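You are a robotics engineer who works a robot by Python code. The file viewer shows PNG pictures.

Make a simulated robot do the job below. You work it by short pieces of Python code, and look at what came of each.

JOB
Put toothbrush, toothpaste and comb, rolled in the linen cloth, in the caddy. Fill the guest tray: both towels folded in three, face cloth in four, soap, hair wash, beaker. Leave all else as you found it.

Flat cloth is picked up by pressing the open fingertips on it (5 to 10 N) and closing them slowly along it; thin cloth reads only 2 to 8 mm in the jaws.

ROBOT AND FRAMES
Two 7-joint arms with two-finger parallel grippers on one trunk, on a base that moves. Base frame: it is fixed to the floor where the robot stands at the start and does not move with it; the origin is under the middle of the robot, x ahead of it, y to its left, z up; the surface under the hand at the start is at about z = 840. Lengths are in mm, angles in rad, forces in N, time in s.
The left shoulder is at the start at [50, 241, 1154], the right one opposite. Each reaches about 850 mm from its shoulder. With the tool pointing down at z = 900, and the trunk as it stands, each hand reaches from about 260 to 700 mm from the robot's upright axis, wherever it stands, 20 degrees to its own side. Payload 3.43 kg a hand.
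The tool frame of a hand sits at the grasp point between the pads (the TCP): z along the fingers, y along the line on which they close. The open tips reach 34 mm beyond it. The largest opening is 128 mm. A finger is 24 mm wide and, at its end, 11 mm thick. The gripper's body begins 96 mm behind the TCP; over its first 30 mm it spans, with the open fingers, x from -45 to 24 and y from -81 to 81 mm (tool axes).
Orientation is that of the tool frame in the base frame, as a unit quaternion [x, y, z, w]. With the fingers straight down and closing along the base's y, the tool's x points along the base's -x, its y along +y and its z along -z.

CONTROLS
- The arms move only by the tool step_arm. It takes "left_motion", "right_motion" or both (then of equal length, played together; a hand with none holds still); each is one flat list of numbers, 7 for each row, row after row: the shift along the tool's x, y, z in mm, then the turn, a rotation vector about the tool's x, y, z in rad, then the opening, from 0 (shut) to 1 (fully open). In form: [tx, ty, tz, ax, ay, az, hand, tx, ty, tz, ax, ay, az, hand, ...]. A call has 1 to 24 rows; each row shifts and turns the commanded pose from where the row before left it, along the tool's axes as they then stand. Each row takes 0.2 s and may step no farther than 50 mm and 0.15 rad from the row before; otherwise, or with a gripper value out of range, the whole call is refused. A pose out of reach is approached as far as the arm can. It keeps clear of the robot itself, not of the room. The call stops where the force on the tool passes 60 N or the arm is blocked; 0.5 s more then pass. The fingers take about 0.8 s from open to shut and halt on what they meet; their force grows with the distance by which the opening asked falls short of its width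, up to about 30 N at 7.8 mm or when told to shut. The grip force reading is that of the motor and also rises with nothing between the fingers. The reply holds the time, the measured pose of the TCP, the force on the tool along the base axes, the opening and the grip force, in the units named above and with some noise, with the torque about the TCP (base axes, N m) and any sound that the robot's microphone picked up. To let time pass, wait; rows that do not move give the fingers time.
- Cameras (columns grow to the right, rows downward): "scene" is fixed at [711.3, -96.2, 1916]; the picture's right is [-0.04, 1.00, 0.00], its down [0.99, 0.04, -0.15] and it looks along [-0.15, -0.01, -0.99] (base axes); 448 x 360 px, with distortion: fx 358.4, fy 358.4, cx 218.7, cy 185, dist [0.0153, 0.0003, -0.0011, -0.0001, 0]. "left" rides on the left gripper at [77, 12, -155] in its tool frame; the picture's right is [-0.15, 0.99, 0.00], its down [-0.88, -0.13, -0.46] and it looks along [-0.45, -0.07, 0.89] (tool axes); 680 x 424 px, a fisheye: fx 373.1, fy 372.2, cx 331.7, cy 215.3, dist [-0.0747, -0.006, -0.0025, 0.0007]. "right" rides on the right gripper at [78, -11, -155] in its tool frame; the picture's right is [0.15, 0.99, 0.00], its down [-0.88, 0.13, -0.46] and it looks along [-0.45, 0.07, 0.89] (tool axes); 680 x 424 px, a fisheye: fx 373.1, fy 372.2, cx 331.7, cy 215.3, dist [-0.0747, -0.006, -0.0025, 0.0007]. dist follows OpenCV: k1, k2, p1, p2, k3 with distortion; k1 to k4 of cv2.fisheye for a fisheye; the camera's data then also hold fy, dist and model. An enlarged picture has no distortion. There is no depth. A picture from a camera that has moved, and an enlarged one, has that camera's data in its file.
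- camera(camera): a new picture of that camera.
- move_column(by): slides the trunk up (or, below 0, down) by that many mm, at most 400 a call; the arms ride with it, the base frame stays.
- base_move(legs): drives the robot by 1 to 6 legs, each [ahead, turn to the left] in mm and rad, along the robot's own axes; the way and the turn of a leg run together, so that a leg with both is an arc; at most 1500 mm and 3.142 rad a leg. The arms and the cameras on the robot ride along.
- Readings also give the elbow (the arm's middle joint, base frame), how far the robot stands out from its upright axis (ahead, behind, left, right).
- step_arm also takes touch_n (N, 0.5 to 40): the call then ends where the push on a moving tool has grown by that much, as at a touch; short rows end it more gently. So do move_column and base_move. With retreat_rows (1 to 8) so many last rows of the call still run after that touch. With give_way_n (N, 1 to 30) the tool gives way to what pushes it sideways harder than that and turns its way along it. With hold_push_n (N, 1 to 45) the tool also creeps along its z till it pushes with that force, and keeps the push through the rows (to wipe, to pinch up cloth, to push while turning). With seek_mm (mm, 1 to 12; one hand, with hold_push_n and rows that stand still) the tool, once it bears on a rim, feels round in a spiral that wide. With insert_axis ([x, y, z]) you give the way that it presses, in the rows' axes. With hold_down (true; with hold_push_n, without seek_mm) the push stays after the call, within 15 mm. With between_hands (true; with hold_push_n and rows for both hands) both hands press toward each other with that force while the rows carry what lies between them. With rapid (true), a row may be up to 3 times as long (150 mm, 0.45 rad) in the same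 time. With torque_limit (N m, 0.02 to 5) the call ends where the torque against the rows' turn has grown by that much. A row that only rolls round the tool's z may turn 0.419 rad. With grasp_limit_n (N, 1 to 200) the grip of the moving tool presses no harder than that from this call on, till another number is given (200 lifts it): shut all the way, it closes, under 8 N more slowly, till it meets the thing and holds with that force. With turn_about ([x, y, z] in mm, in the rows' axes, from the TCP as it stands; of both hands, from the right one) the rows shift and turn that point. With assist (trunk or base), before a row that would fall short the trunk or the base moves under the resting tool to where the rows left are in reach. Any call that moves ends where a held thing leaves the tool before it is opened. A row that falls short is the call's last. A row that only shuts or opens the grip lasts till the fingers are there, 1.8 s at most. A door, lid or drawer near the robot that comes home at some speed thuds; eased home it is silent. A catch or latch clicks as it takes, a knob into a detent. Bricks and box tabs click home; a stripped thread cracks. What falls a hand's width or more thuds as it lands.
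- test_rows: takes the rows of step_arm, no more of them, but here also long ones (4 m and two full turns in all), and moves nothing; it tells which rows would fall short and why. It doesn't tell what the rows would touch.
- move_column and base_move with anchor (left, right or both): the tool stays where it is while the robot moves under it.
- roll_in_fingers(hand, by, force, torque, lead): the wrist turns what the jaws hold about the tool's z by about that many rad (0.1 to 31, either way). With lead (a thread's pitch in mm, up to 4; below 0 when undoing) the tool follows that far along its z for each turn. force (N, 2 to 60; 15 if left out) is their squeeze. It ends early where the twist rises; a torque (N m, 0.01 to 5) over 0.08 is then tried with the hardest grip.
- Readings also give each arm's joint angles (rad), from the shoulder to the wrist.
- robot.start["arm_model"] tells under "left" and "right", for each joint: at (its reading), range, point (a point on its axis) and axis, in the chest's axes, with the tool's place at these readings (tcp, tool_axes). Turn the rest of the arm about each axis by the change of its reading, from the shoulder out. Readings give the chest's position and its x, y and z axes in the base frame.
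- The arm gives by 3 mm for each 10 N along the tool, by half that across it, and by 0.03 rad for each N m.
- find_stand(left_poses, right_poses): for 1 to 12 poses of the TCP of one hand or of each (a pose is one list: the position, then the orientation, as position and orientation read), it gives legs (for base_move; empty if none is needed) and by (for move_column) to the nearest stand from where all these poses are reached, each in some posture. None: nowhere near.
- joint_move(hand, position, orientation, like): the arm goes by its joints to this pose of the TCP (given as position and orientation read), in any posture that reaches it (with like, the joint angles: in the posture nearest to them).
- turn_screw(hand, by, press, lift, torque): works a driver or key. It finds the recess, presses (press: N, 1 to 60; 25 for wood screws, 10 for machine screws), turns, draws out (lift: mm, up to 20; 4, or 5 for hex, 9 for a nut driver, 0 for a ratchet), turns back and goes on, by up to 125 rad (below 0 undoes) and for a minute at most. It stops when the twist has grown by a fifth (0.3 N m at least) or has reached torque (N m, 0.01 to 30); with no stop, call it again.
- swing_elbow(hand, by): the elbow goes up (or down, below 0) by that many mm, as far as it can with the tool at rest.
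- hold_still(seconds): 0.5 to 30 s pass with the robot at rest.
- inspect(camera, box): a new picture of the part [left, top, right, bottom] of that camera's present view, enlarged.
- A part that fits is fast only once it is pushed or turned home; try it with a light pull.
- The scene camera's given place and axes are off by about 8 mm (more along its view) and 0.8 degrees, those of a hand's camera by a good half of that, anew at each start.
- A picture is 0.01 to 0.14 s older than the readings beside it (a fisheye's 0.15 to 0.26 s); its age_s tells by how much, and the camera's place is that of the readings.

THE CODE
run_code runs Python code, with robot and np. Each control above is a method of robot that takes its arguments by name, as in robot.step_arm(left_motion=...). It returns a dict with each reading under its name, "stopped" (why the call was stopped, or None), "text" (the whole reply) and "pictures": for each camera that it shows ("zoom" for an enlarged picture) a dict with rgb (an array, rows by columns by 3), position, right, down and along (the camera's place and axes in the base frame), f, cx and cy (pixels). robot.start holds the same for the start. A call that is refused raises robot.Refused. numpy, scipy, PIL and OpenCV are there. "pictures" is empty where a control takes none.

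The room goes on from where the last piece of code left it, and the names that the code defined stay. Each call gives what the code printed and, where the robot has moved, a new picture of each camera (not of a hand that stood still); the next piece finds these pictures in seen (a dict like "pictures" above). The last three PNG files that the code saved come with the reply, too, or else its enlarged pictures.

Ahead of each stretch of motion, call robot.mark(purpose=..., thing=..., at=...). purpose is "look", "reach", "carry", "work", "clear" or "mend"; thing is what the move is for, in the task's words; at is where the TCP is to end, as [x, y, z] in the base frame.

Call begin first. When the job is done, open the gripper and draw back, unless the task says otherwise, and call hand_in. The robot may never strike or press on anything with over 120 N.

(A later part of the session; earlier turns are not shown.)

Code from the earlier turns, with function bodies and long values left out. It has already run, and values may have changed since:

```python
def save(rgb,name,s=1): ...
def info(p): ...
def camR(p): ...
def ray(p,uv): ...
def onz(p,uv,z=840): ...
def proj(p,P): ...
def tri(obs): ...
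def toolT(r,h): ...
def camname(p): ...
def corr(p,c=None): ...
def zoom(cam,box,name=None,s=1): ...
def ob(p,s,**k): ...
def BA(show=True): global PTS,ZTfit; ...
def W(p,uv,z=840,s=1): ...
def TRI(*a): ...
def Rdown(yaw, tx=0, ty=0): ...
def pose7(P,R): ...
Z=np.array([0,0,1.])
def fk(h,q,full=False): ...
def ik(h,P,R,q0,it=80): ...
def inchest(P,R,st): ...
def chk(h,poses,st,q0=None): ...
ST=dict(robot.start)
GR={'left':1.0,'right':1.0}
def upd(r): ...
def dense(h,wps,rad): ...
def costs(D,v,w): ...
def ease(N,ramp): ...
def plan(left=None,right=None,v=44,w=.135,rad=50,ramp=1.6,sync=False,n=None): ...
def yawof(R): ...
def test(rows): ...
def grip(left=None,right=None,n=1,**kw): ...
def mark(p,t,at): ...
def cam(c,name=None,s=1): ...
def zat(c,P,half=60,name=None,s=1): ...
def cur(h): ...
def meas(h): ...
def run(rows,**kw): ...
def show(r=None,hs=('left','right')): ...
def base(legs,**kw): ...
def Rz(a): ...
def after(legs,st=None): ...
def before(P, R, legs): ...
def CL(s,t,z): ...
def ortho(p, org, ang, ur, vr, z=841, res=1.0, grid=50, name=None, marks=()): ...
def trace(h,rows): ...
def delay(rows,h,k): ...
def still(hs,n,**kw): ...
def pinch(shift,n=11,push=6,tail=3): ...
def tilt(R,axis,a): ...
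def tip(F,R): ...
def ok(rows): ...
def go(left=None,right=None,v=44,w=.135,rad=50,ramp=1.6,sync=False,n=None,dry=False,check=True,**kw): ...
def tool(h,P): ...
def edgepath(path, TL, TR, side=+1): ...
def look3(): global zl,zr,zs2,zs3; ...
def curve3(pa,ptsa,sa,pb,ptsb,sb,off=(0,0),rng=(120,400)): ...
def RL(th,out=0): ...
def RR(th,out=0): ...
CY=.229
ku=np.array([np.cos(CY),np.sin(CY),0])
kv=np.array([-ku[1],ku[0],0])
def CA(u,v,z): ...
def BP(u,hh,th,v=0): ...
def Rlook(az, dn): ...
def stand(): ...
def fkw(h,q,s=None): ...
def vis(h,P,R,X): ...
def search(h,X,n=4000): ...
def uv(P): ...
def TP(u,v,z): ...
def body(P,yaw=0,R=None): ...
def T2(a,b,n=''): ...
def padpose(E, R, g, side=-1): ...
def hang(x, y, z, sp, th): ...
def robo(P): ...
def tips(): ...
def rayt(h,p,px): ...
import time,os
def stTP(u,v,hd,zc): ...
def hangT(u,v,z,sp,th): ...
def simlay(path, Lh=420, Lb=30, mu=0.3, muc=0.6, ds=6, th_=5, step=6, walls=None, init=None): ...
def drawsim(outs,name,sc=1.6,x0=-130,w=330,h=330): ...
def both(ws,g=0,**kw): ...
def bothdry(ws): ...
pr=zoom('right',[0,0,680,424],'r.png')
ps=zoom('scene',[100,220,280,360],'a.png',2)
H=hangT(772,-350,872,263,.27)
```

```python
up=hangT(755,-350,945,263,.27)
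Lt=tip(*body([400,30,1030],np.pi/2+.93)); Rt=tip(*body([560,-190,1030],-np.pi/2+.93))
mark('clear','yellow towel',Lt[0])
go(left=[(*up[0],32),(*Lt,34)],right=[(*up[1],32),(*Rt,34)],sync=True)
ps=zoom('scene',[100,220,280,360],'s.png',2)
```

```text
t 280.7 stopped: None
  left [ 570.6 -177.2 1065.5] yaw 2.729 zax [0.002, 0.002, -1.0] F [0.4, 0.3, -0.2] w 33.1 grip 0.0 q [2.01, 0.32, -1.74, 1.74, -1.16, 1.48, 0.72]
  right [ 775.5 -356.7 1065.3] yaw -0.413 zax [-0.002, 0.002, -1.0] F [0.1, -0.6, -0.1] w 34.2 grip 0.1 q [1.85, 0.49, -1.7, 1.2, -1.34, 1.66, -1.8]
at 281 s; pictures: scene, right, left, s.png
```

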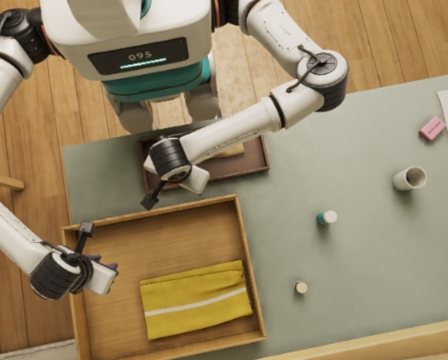

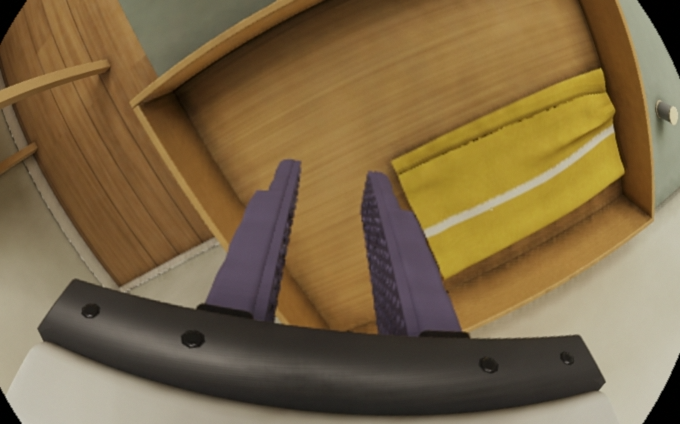

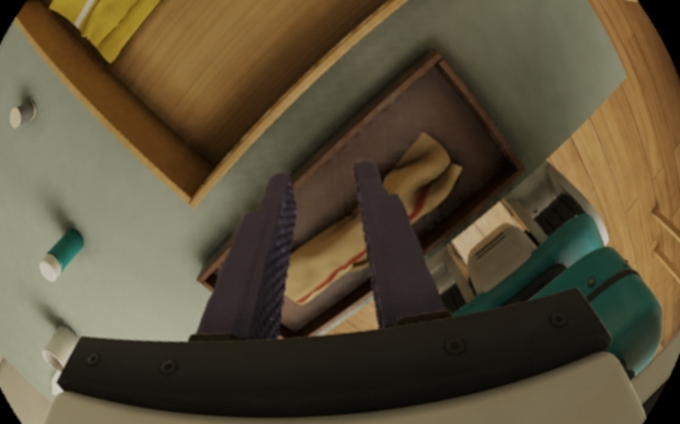

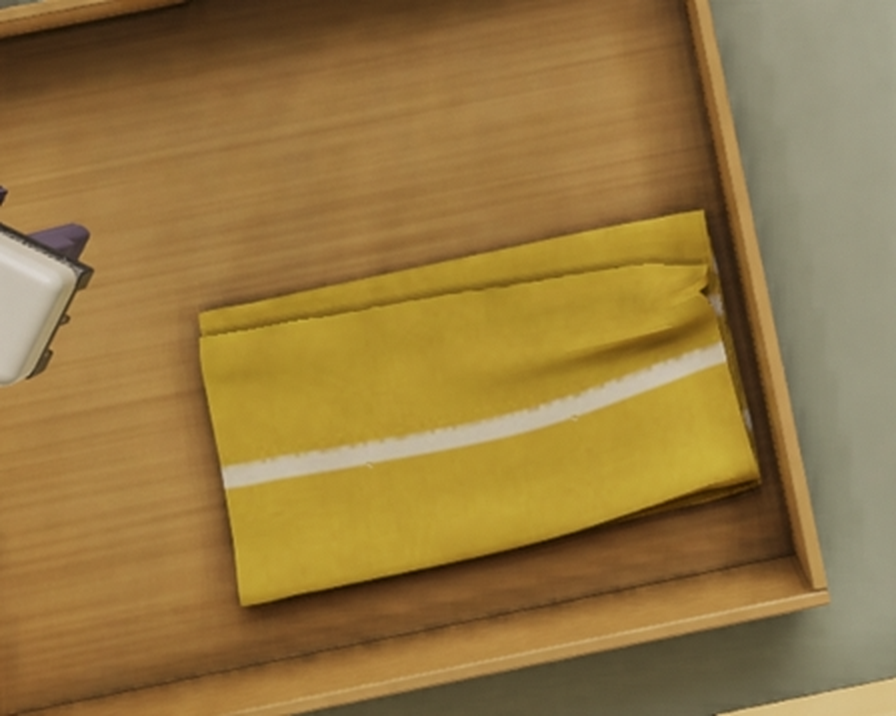

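```python
print(np.round(uv(W(ps,[(199,312),(704,211),(759,481),(241,605),(201,337),(708,264)],862,2))).tolist())
x,y,t=ST['robot x, y, heading']; u0,v0,_=uv([x,y,0])[0]; hd=t-CY
from scipy.optimize import least_squares
def f_(p): 
    a=after([[p[0],0],[0,p[1]],[p[2],-1.27-hd-p[1]]]); q=uv([a[0],a[1],0])[0]; return [q[0]+520,q[1]+975,(p[0]+700)*.01]
p_=least_squares(f_,[-700,-1.6,660]).x
legs=[[p_[0],0],[0,p_[1]],[p_[2],-1.27-hd-p_[1]]]; print(np.round(legs,2))
mark('reach','blue towel',TP(-450,-1417,880))
base(legs)
x,y,t=ST['robot x, y, heading']; print(uv([x,y,0]),t-CY,uv(tips()))
pl=zoom('left',[0,0,680,424],'l.png'); pr=zoom('right',[0,0,680,424],'r.png')
```

```text
[[743.0, -488.0, 862.0], [744.0, -191.0, 862.0], [898.0, -192.0, 862.0], [905.0, -491.0, 862.0], [757.0, -489.0, 862.0], [774.0, -195.0, 862.0]]
[[-700.     0. ]
 [   0.    -1.7]
 [ 654.7    0.4]]
t 291.9 stopped: None
  left [  -83.1 -1417.   1063.8] yaw 1.415 zax [0.003, -0.0, -1.0] F [0.1, 0.7, -0.5] w 33.1 grip 0.1 q [2.01, 0.32, -1.74, 1.74, -1.16, 1.48, 0.72]
  right [ -203.3 -1661.   1066.1] yaw -1.727 zax [0.002, 0.004, -1.0] F [-0.1, 0.4, 0.4] w 34.2 grip 0.1 q [1.85, 0.49, -1.7, 1.2, -1.34, 1.66, -1.8]
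  base [-297.4, -1077.0, -1.085] chest [-298.9, -1074.2, 1192.6] out [621.0, 280.0, 377.0, 436.0]
[[-534.1 -981.4    0. ]] -1.314 [[ -402.5 -1361.2  1029.8]
 [ -575.  -1571.4  1032.1]]
at 292 s; pictures: scene, right, left, l.png, r.png
```

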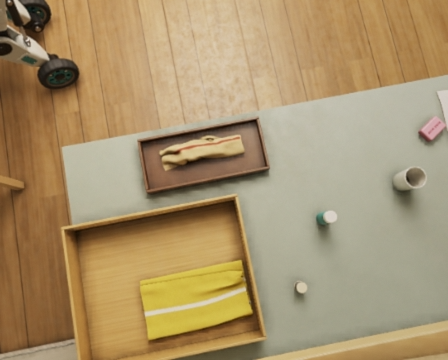

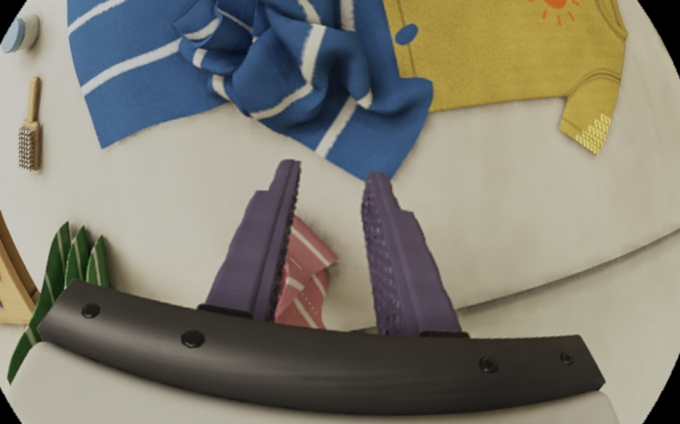

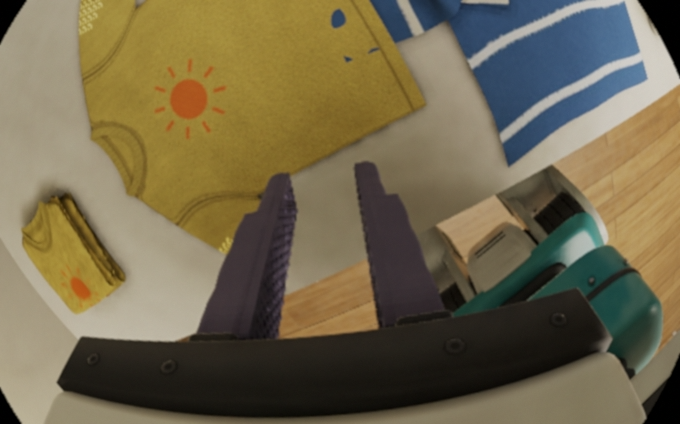

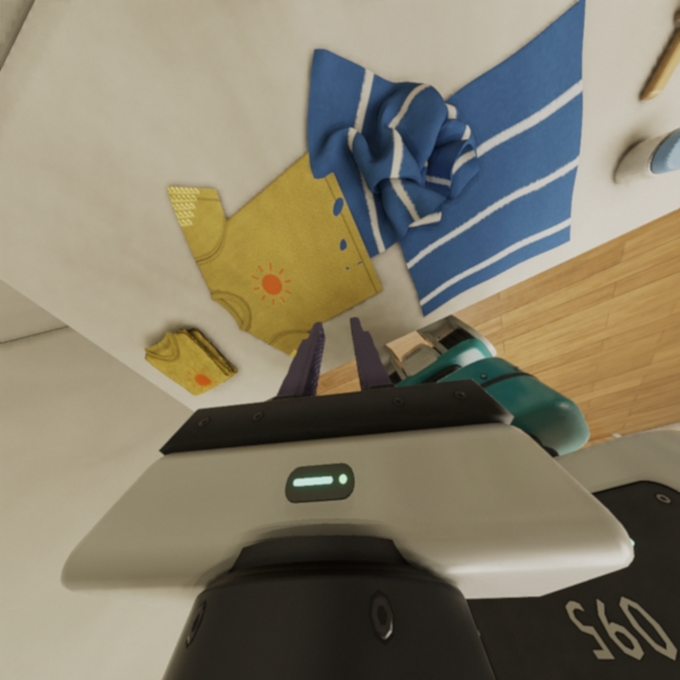

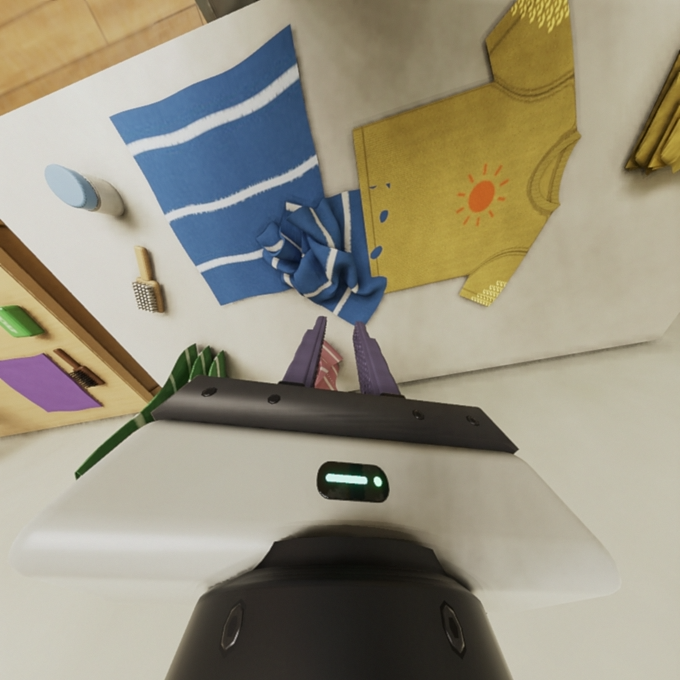

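```python
cB=TP(-490,-1520,845)
a1=zoom('left',[250,0,510,150]); a2=zoom('right',[220,0,480,200])
pl2=zoom('left',[150,0,600,330]); 
im1=ortho(pl,(0,0),CY,(-640,-380),(-1700,-1340),z=844,res=.6,grid=20)
im2=ortho(cam('right'),(0,0),CY,(-640,-380),(-1700,-1340),z=844,res=.6,grid=20)
save(np.vstack([im1,im2]),'o.png'); save(a1['rgb'],'a1.png'); save(a2['rgb'],'a2.png')
```

```text
at 292 s; pictures: o.png, a1.png, a2.png
```

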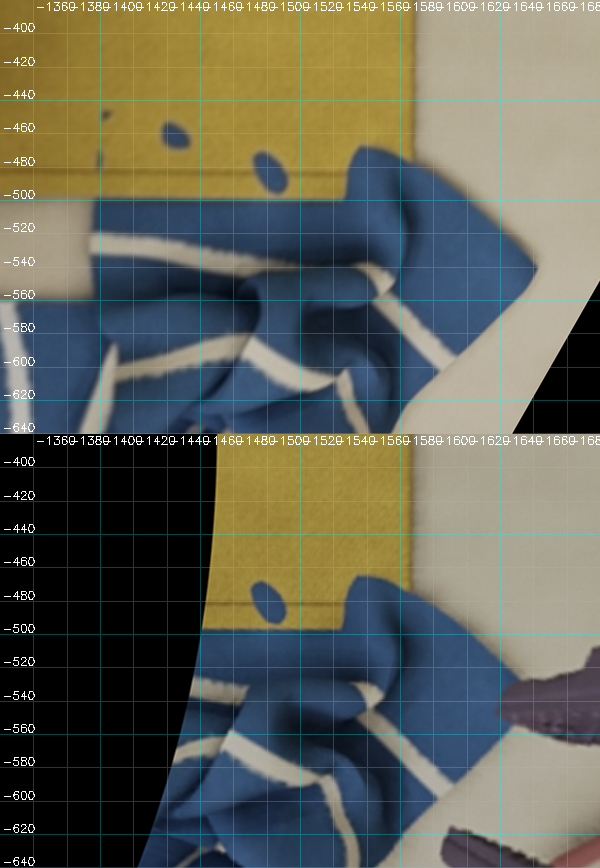

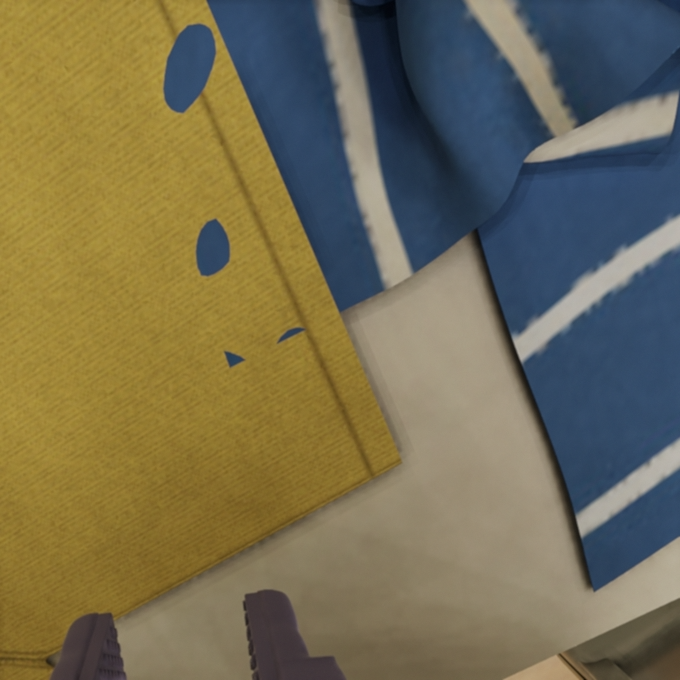

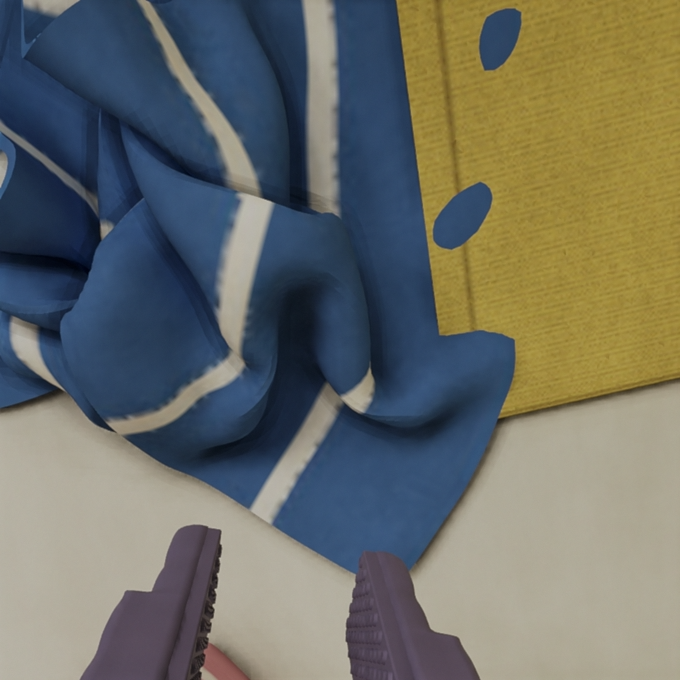

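```python
def tv(a): return np.cos(a)*ku+np.sin(a)*kv
aL,aR=-.1,-.735; g=34
FL=TP(-447,-1402,0)-tv(aL)*(7+g/2)+tv(aL-np.pi/2)*14
FR=TP(-540,-1663,0)-tv(aR)*(7+g/2)+tv(aR+np.pi/2)*14
RL=Rdown(CY+aL+np.pi/2); RR=Rdown(CY+aR-np.pi/2)
mark('reach','blue towel',FL+878*Z)
go(left=[(FL+960*Z,RL,g),(FL+889*Z,RL,g)],right=[(FR+975*Z,RR,g),(FR+889*Z,RR,g)],sync=True,v=36)
a1=zat('left',tips()[0],110,'a1.png'); a2=zat('right',tips()[1],110,'a2.png'); print(uv(tips()))
```

```text
t 294.0 stopped: None
  left [ -136.8 -1484.7   890.5] yaw 1.702 zax [0.001, 0.002, -1.0] F [-0.2, 1.2, 0.6] w 33.1 grip 0.1 q [1.7, -0.0, -1.95, 1.42, -1.37, 1.22, 1.0]
  right [ -161.9 -1719.6   888.4] yaw -2.076 zax [0.0, 0.0, -1.0] F [-0.2, 0.6, -0.2] w 34.2 grip 0.0 q [1.52, 0.22, -1.77, 0.66, -1.43, 1.4, -1.72]
[[ -470.2 -1414.8   856.5]
 [ -548.  -1638.    854.4]]
at 294 s; pictures: scene, right, left, a1.png, a2.png
```

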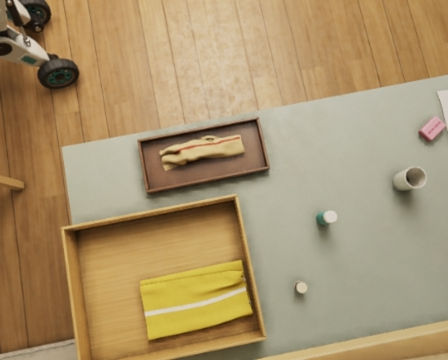

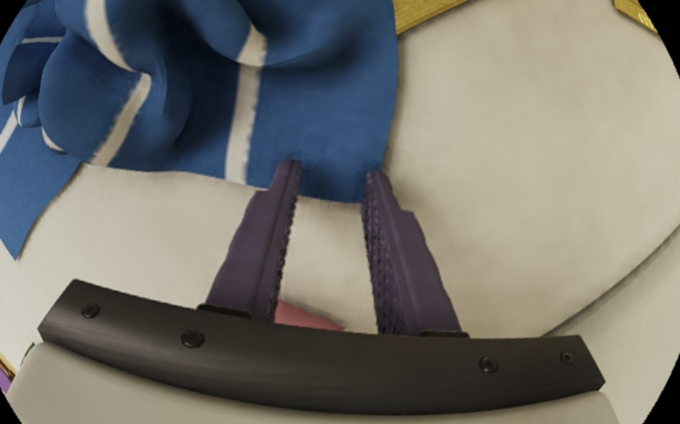

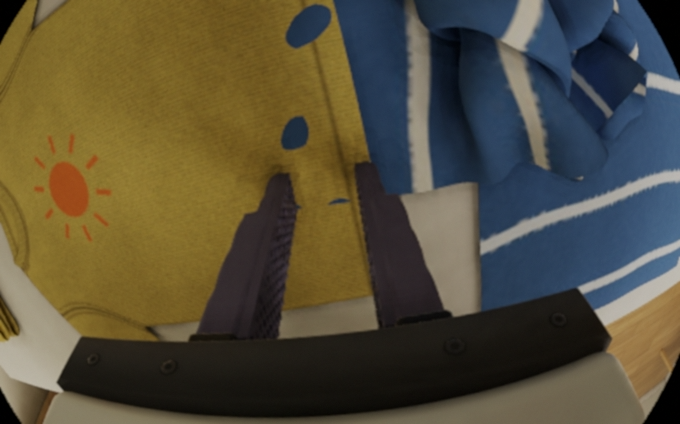

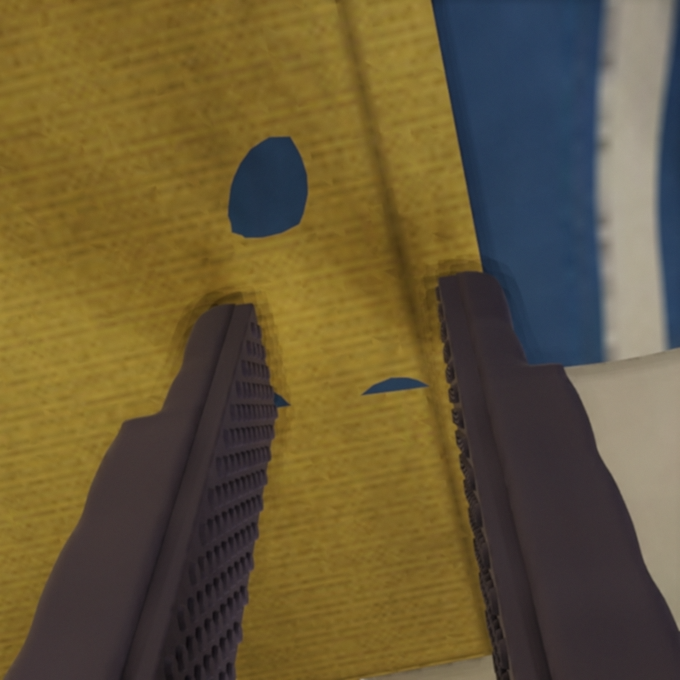

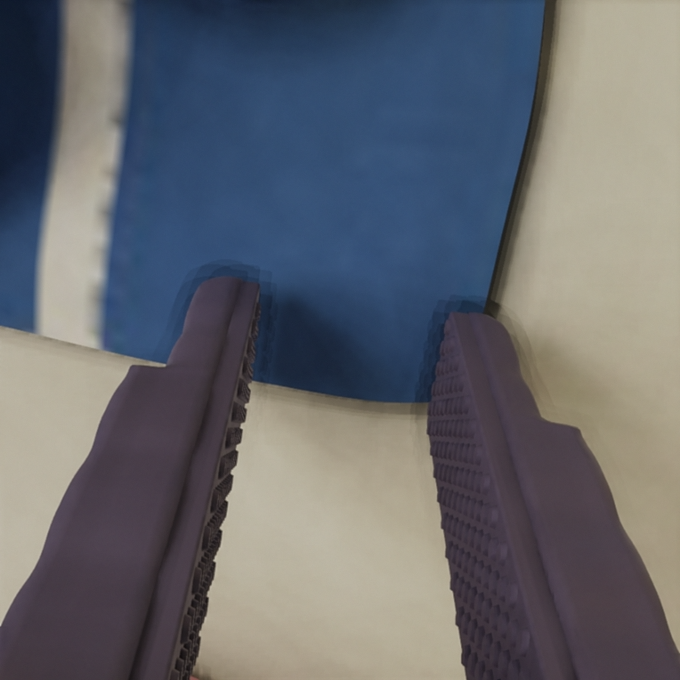

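```python
for px in [(290,406),(365,393),(565,365),(603,361),(640,355),(232,235)]: print('L',px,np.round(tool('left',W(a1,px,844).ravel()),1))
for px in [(487,315),(530,110),(420,403),(250,381),(100,349),(37,333)]: print('R',px,np.round(tool('right',W(a2,px,845).ravel()),1))
```

```text
L (290, 406) [-15.4 -14.7  46.5]
L (365, 393) [-14.7   1.3  46.5]
L (565, 365) [-14.3  42.8  46.5]
L (603, 361) [-14.5  50.5  46.4]
L (640, 355) [-14.2  58.1  46.4]
L (232, 235) [ 22.3 -19.3  46.5]
R (487, 315) [ 8.9 27.2 43.4]
R (530, 110) [47.8 26.3 43.4]
R (420, 403) [-11.8  17.9  43.4]
R (250, 381) [-12.4 -16.7  43.4]
R (100, 349) [-10.3 -46.9  43.4]
R (37, 333) [ -8.8 -59.3  43.4]
at 294 s; pictures: none, as the robot has not moved
```

```python
PL,_=cur('left'); PR,_=cur('right')
PR=PR+RR@np.array([2,2.5,0]); PL[2]=880; PR[2]=880
go(left=[(PL,RL,34)],right=[(PR,RR,34)],v=5,ramp=0)
still(['left','right'],5,hold_push_n=6)
pinch({'left':-tv(aL)*13,'right':-tv(aR)*13},n=10)
a1=zat('left',tips()[0],80,'a1.png'); a2=zat('right',tips()[1],80,'a2.png'); print(uv(tips()))
```

```text
t 294.8 stopped: None
  left [ -139.1 -1483.5   879.2] yaw 1.702 zax [0.001, 0.002, -1.0] F [-0.5, -0.6, 0.1] w 33.1 grip 0.0 q [1.68, -0.01, -1.96, 1.41, -1.39, 1.21, 1.01]
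  right [ -158.6 -1718.8   879.5] yaw -2.076 zax [0.0, 0.0, -1.0] F [0.2, -0.5, 0.9] w 34.2 grip 0.1 q [1.5, 0.2, -1.77, 0.63, -1.44, 1.39, -1.73]
t 296.0 stopped: None
  left [ -139.2 -1482.8   877.3] yaw 1.700 zax [-0.001, -0.004, -1.0] F [1.6, 1.3, 6.9] w 33.1 grip 0.0 q [1.68, -0.01, -1.97, 1.41, -1.39, 1.2, 1.01]
  right [ -159.3 -1718.5   878.3] yaw -2.076 zax [-0.001, -0.003, -1.0] F [-1.1, -0.1, 5.4] w 34.2 grip 0.1 q [1.5, 0.19, -1.77, 0.62, -1.44, 1.39, -1.73]
t 299.2 stopped: None
  left [ -150.6 -1486.1   877.9] yaw 1.700 zax [-0.005, -0.003, -1.0] F [1.8, -0.5, 6.5] w 5.9 grip 6.3 q [1.67, -0.04, -1.96, 1.39, -1.39, 1.2, 1.02]
  right [ -168.  -1713.9   877.9] yaw -2.077 zax [-0.0, -0.007, -1.0] F [1.5, -0.3, 5.8] w 3.5 grip 18.1 q [1.51, 0.27, -1.78, 0.76, -1.45, 1.37, -1.66]
[[ -484.2 -1413.2   843.9]
 [ -552.7 -1631.3   843.9]]
at 299 s; pictures: scene, right, left, a1.png, a2.png
```

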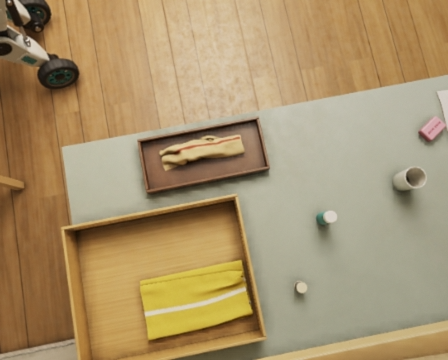

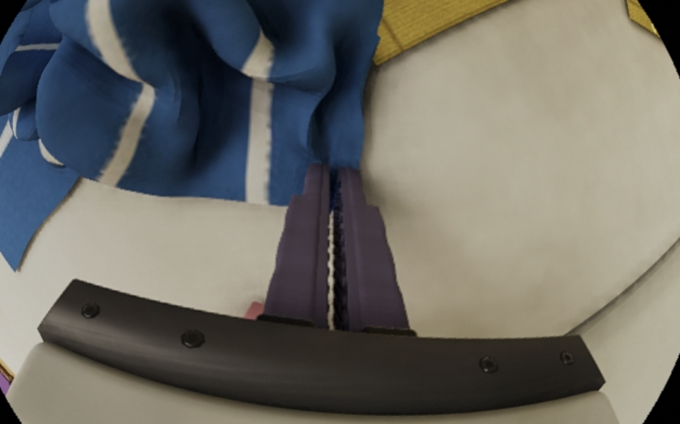

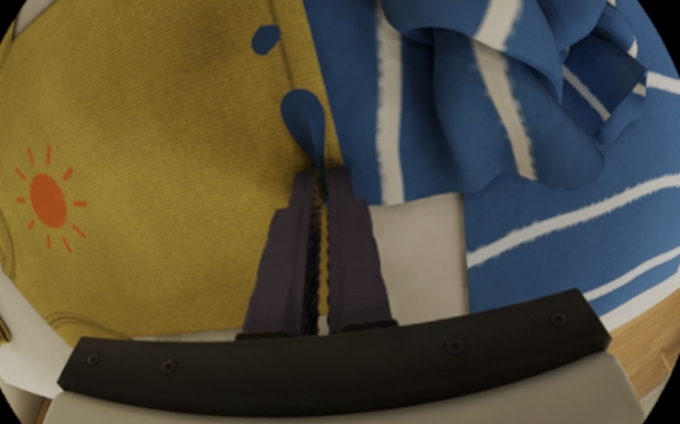

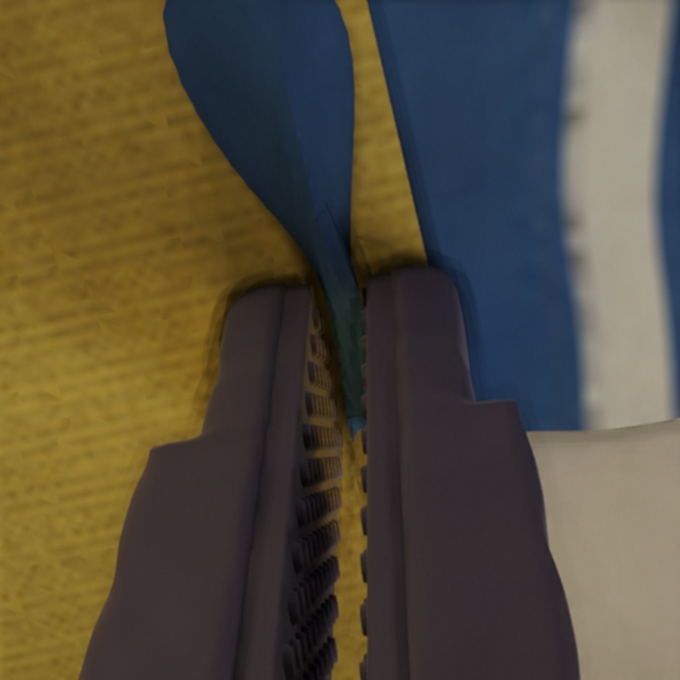

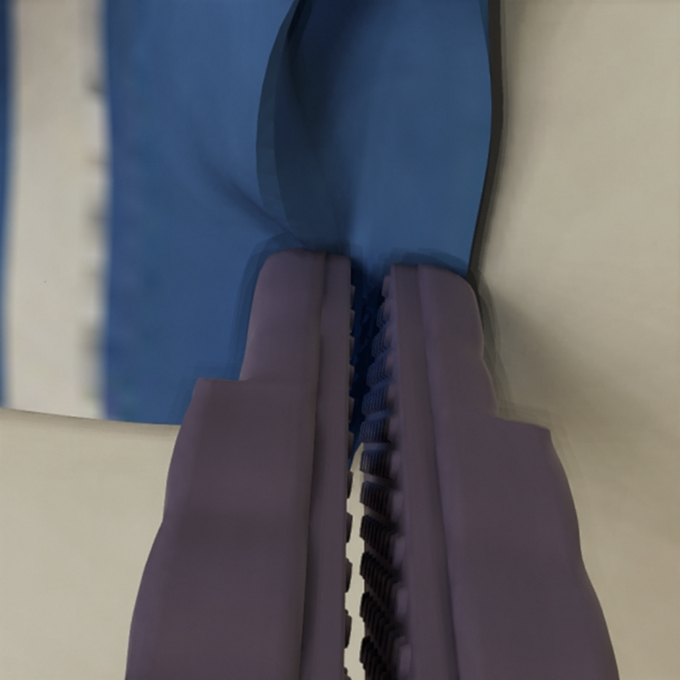

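```python
def hangR(x,y,z,sp,th,phi,dl=0,dr=0):
    o=[]
    for s,d in((1,dl),(-1,dr)):
        P,R=body(np.array([x,y,z])+Rz(phi)@[0,s*sp/2,0],R=Rz(phi+d)@tilt(Rdown(s*np.pi/2),[0,1,0],-th)); o.append(tip(P,R))
    return o
print([robo(t_) for t_ in tips()])
still(['left','right'],1)
w0=hangR(525,-120,875,230,0,1.01,.17,-.38); w1=hangR(512,-105,960,248,.08,.82,.05,-.1)
mark('carry','blue towel',hangR(490,-20,1400,260,1.,0)[0][0])
go(left=[(*w[0],0) for w in(w0,w1)],right=[(*w[1],0) for w in(w0,w1)],v=26,sync=True,rad=20)
pl=zoom('left',[0,0,680,424],'l.png'); pr=zoom('right',[0,0,680,424],'r.png')
```

```text
[array([429.8, -61.5, 843.9]), array([ 623.3, -183.2,  843.9])]
t 299.5 stopped: None
  left [ -150.7 -1486.1   877.9] yaw 1.700 zax [-0.005, -0.003, -1.0] F [1.1, 0.6, 5.5] w 5.9 grip 6.0 q [1.67, -0.04, -1.96, 1.39, -1.39, 1.2, 1.02]
  right [ -168.1 -1713.9   877.9] yaw -2.077 zax [0.0, -0.004, -1.0] F [2.0, -0.7, 5.4] w 3.5 grip 17.9 q [1.51, 0.27, -1.78, 0.76, -1.45, 1.37, -1.66]
t 301.4 stopped: None
  left [ -121.6 -1456.6   990.5] yaw 1.354 zax [0.075, -0.019, -0.997] F [0.2, -0.9, 0.0] w 5.2 grip 5.2 q [1.89, 0.09, -1.83, 1.6, -1.31, 1.4, 0.74]
  right [ -186.  -1695.9   991. ] yaw -1.938 zax [0.072, -0.031, -0.997] F [0.0, -0.3, 0.4] w 2.4 grip 30.0 q [1.7, 0.48, -1.71, 1.12, -1.42, 1.48, -1.66]
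at 302 s; pictures: scene, right, left, l.png, r.png
```

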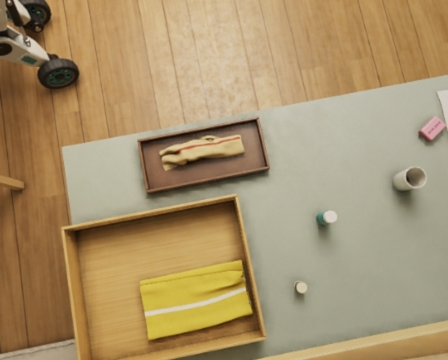

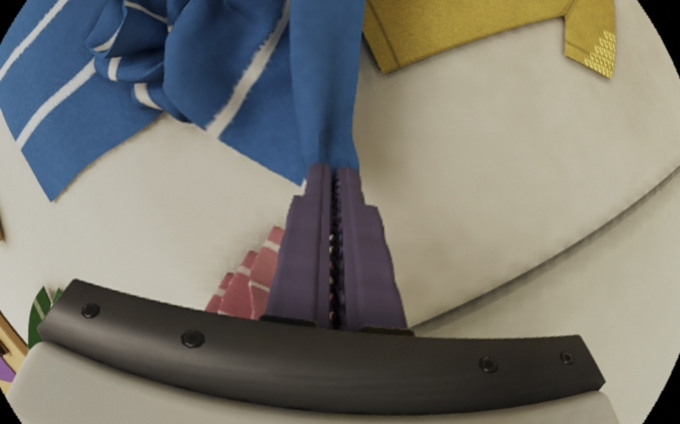

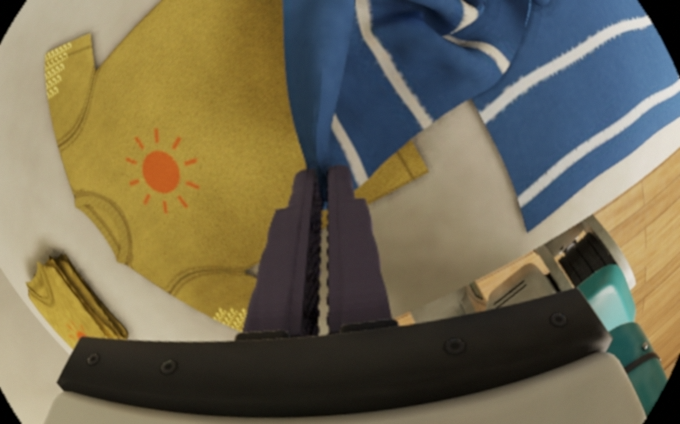

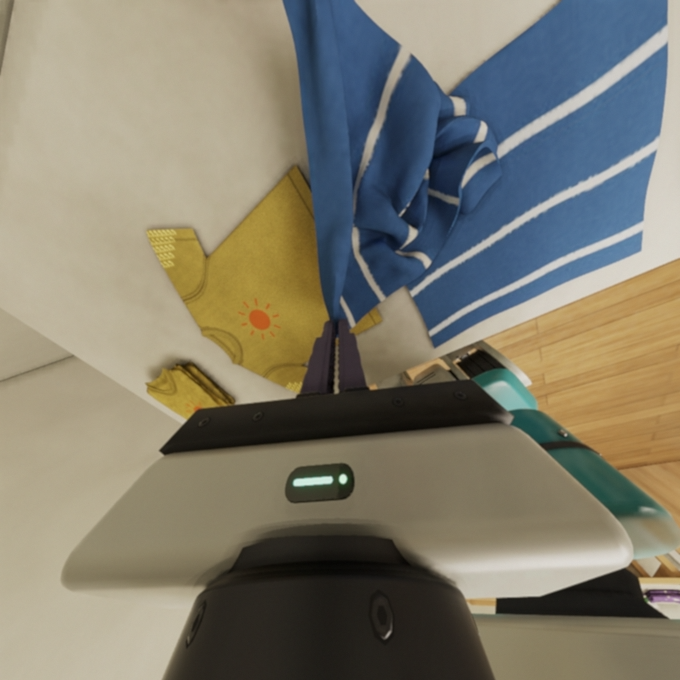

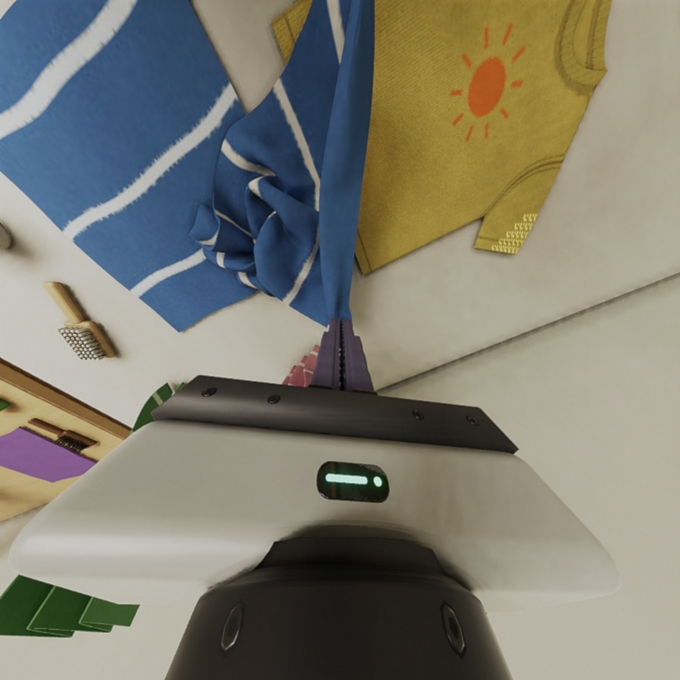

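```python
print(GR)
still(['left'],2,grasp_limit_n=30)
a1=zat('left',tips()[0],60,'a1.png')
```

```text
{'left': 0.0, 'right': 0.0}
t 302.1 stopped: None
  left [ -121.9 -1456.6   990.6] yaw 1.354 zax [0.075, -0.019, -0.997] F [0.2, -0.3, 0.3] w 5.2 grip 6.2 q [1.89, 0.09, -1.83, 1.6, -1.31, 1.4, 0.74]
at 302 s; pictures: scene, a1.png
```

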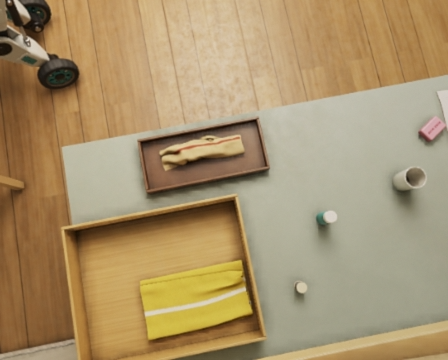

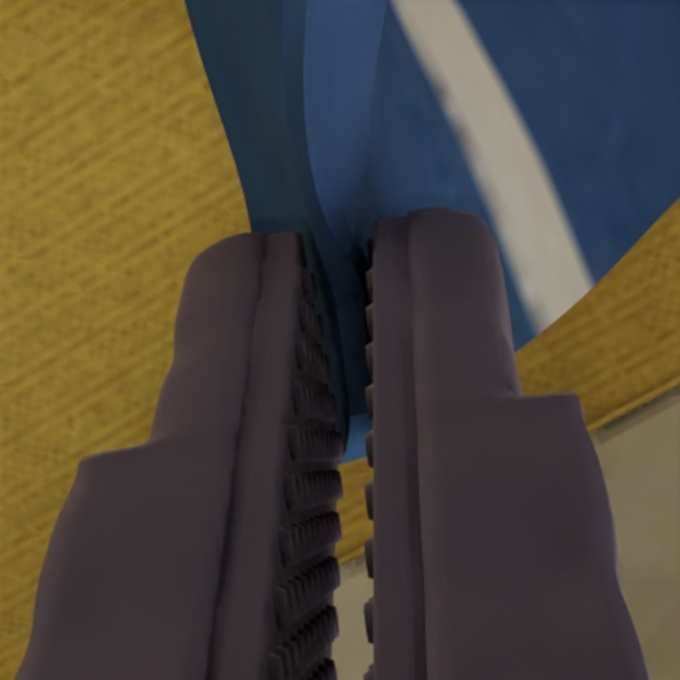

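```python
run({'left':np.array([[0,0,0,0,0,0,3.7/128],[0,0,0,0,0,0,0],[0,0,0,0,0,0,0]])},grasp_limit_n=200)
a1=zat('left',tips()[0],60,'a1.png')
```

```text
t 307.7 stopped: None
  left [ -122.  -1456.6   990.5] yaw 1.354 zax [0.075, -0.019, -0.997] F [0.0, 0.5, 0.2] w 5.2 grip 5.8 q [1.89, 0.09, -1.83, 1.6, -1.31, 1.4, 0.74]
at 308 s; pictures: scene, a1.png
```

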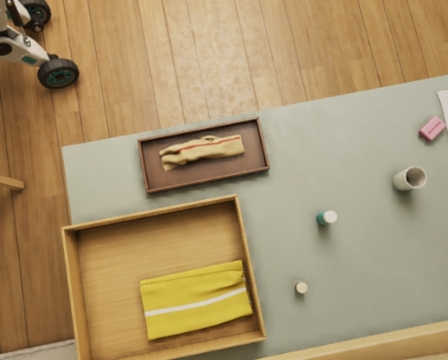

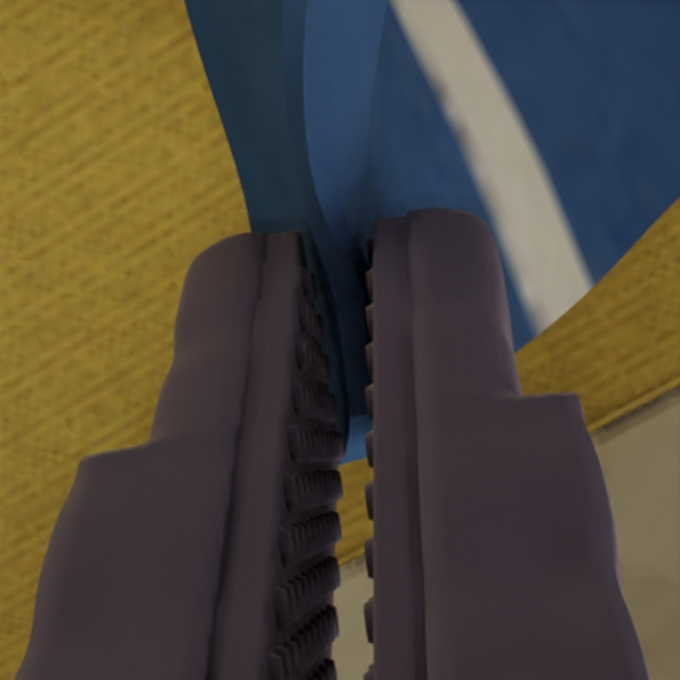

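```python
w2=hangR(490,-70,1130,254,.4,.45); w3=hangR(490,-25,1410,256,1.0,0)
go(left=[(*w[0],0) for w in(w2,w3)],right=[(*w[1],0) for w in(w2,w3)],v=36,sync=True)
time.sleep(2)
pl=zoom('left',[0,0,680,424],'l.png'); pr=zoom('right',[0,0,680,424],'r.png')
```

```text
t 311.2 stopped: None
  left [    9.5 -1437.9  1428.4] yaw 0.483 zax [0.398, -0.746, -0.534] F [-0.6, 0.2, -0.5] w 5.1 grip 5.6 q [2.55, 0.48, -1.49, 1.65, -1.59, 1.64, -0.41]
  right [ -219.9 -1556.5  1428.4] yaw -2.645 zax [0.395, -0.744, -0.539] F [-0.1, 0.5, -0.2] w 2.3 grip 30.1 q [2.51, 0.64, -1.43, 1.71, -1.61, 1.68, -0.5]
at 314 s; pictures: scene, right, left, l.png, r.png
```

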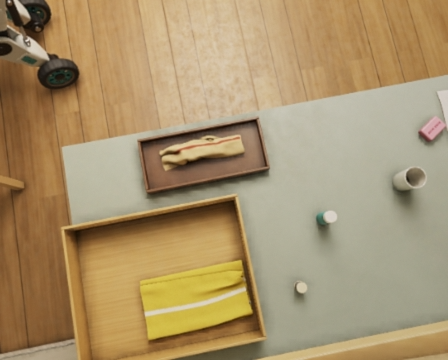

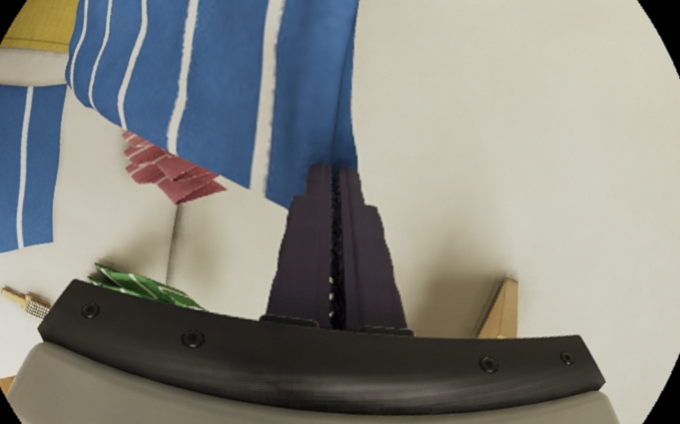

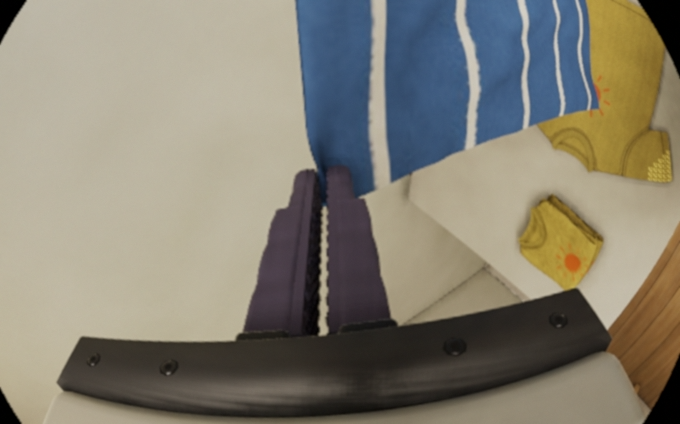

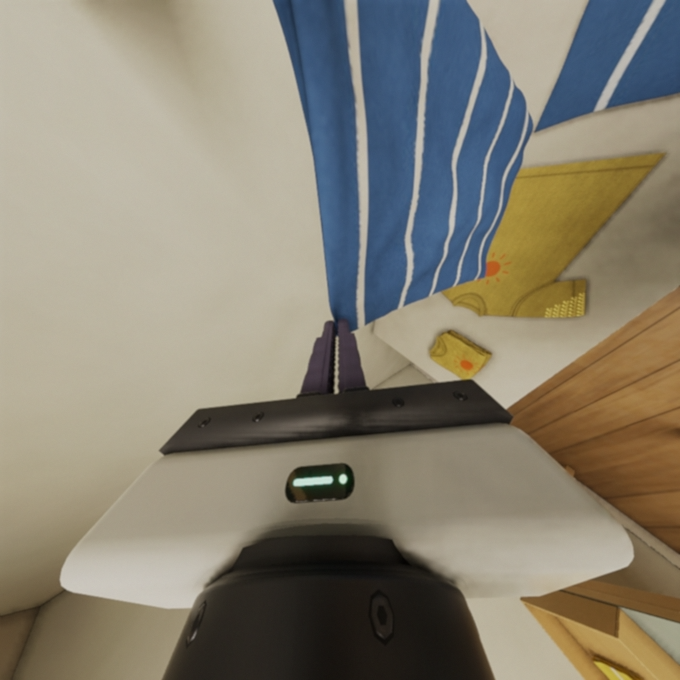

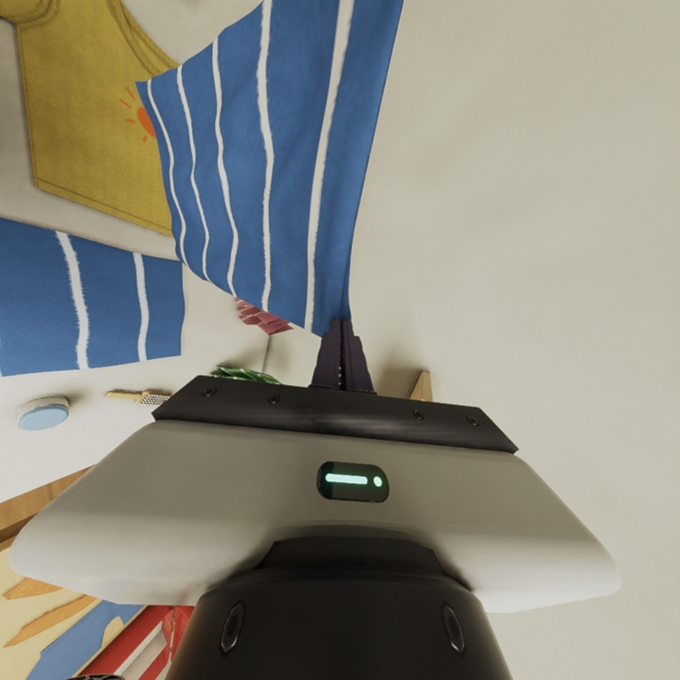

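```python
for l_,r_ in [((486,277),(136,82)),((477,279),(149,80)),((456,285),(180,67)),((529,112),(185,262))]:
    Q=TRI((pl,l_,1),(pr,r_,1)); print(np.round(robo(Q[0])),Q[1])
x,y,t=ST['robot x, y, heading']; hd=t-CY
def f_(p): 
    a=after([[p[0],-.25],[0,-hd+.25],[p[1],0]]); q=uv([a[0],a[1],0])[0]; return [q[0]-92,q[1]+312]
p_=least_squares(f_,[-660,700]).x
legs=[[p_[0],-.25],[0,-hd+.25],[p_[1],0]]; print(np.round(legs,2))
mark('carry','blue towel',TP(560,-212,1340))
base(legs)
x,y,t=ST['robot x, y, heading']; print(uv([x,y,0]),t-CY,uv(tips()))
time.sleep(2.5)
ps=zoom('scene',[60,140,280,316],'s.png',2)
pl=zoom('left',[0,0,680,424],'l.png'); pr=zoom('right',[0,0,680,424],'r.png')
```

```text
[ 477.  110. 1000.] [4.3, 4.3]
[ 483.  109. 1032.] [4.0, 4.0]
[ 488.  106. 1119.] [2.2, 2.2]
[ 474. -137. 1017.] [2.1, 2.1]
[[-677.5   -0.2]
 [   0.     1.6]
 [ 714.8    0. ]]
t 325.7 stopped: None
  left [ 603.3 -107.6 1427. ] yaw 1.765 zax [0.827, 0.168, -0.537] F [0.5, 0.2, -0.1] w 4.9 grip 4.7 q [2.54, 0.48, -1.49, 1.65, -1.59, 1.64, -0.41]
  right [ 651.4 -360.7 1429.1] yaw -1.379 zax [0.825, 0.167, -0.54] F [0.0, -0.5, 0.2] w 2.3 grip 29.6 q [2.51, 0.63, -1.43, 1.71, -1.61, 1.68, -0.5]
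  base [169.5, -297.1, 0.2] chest [167.5, -299.5, 1192.6] out [500.0, 280.0, 429.0, 473.0]
[[  97.6 -327.8    0. ]] -0.028999999999999998 [[ 591.8 -242.6 1408.7]
 [ 581.1 -500.  1410.8]]
at 330 s; pictures: scene, right, left, s.png, l.png, r.png
```

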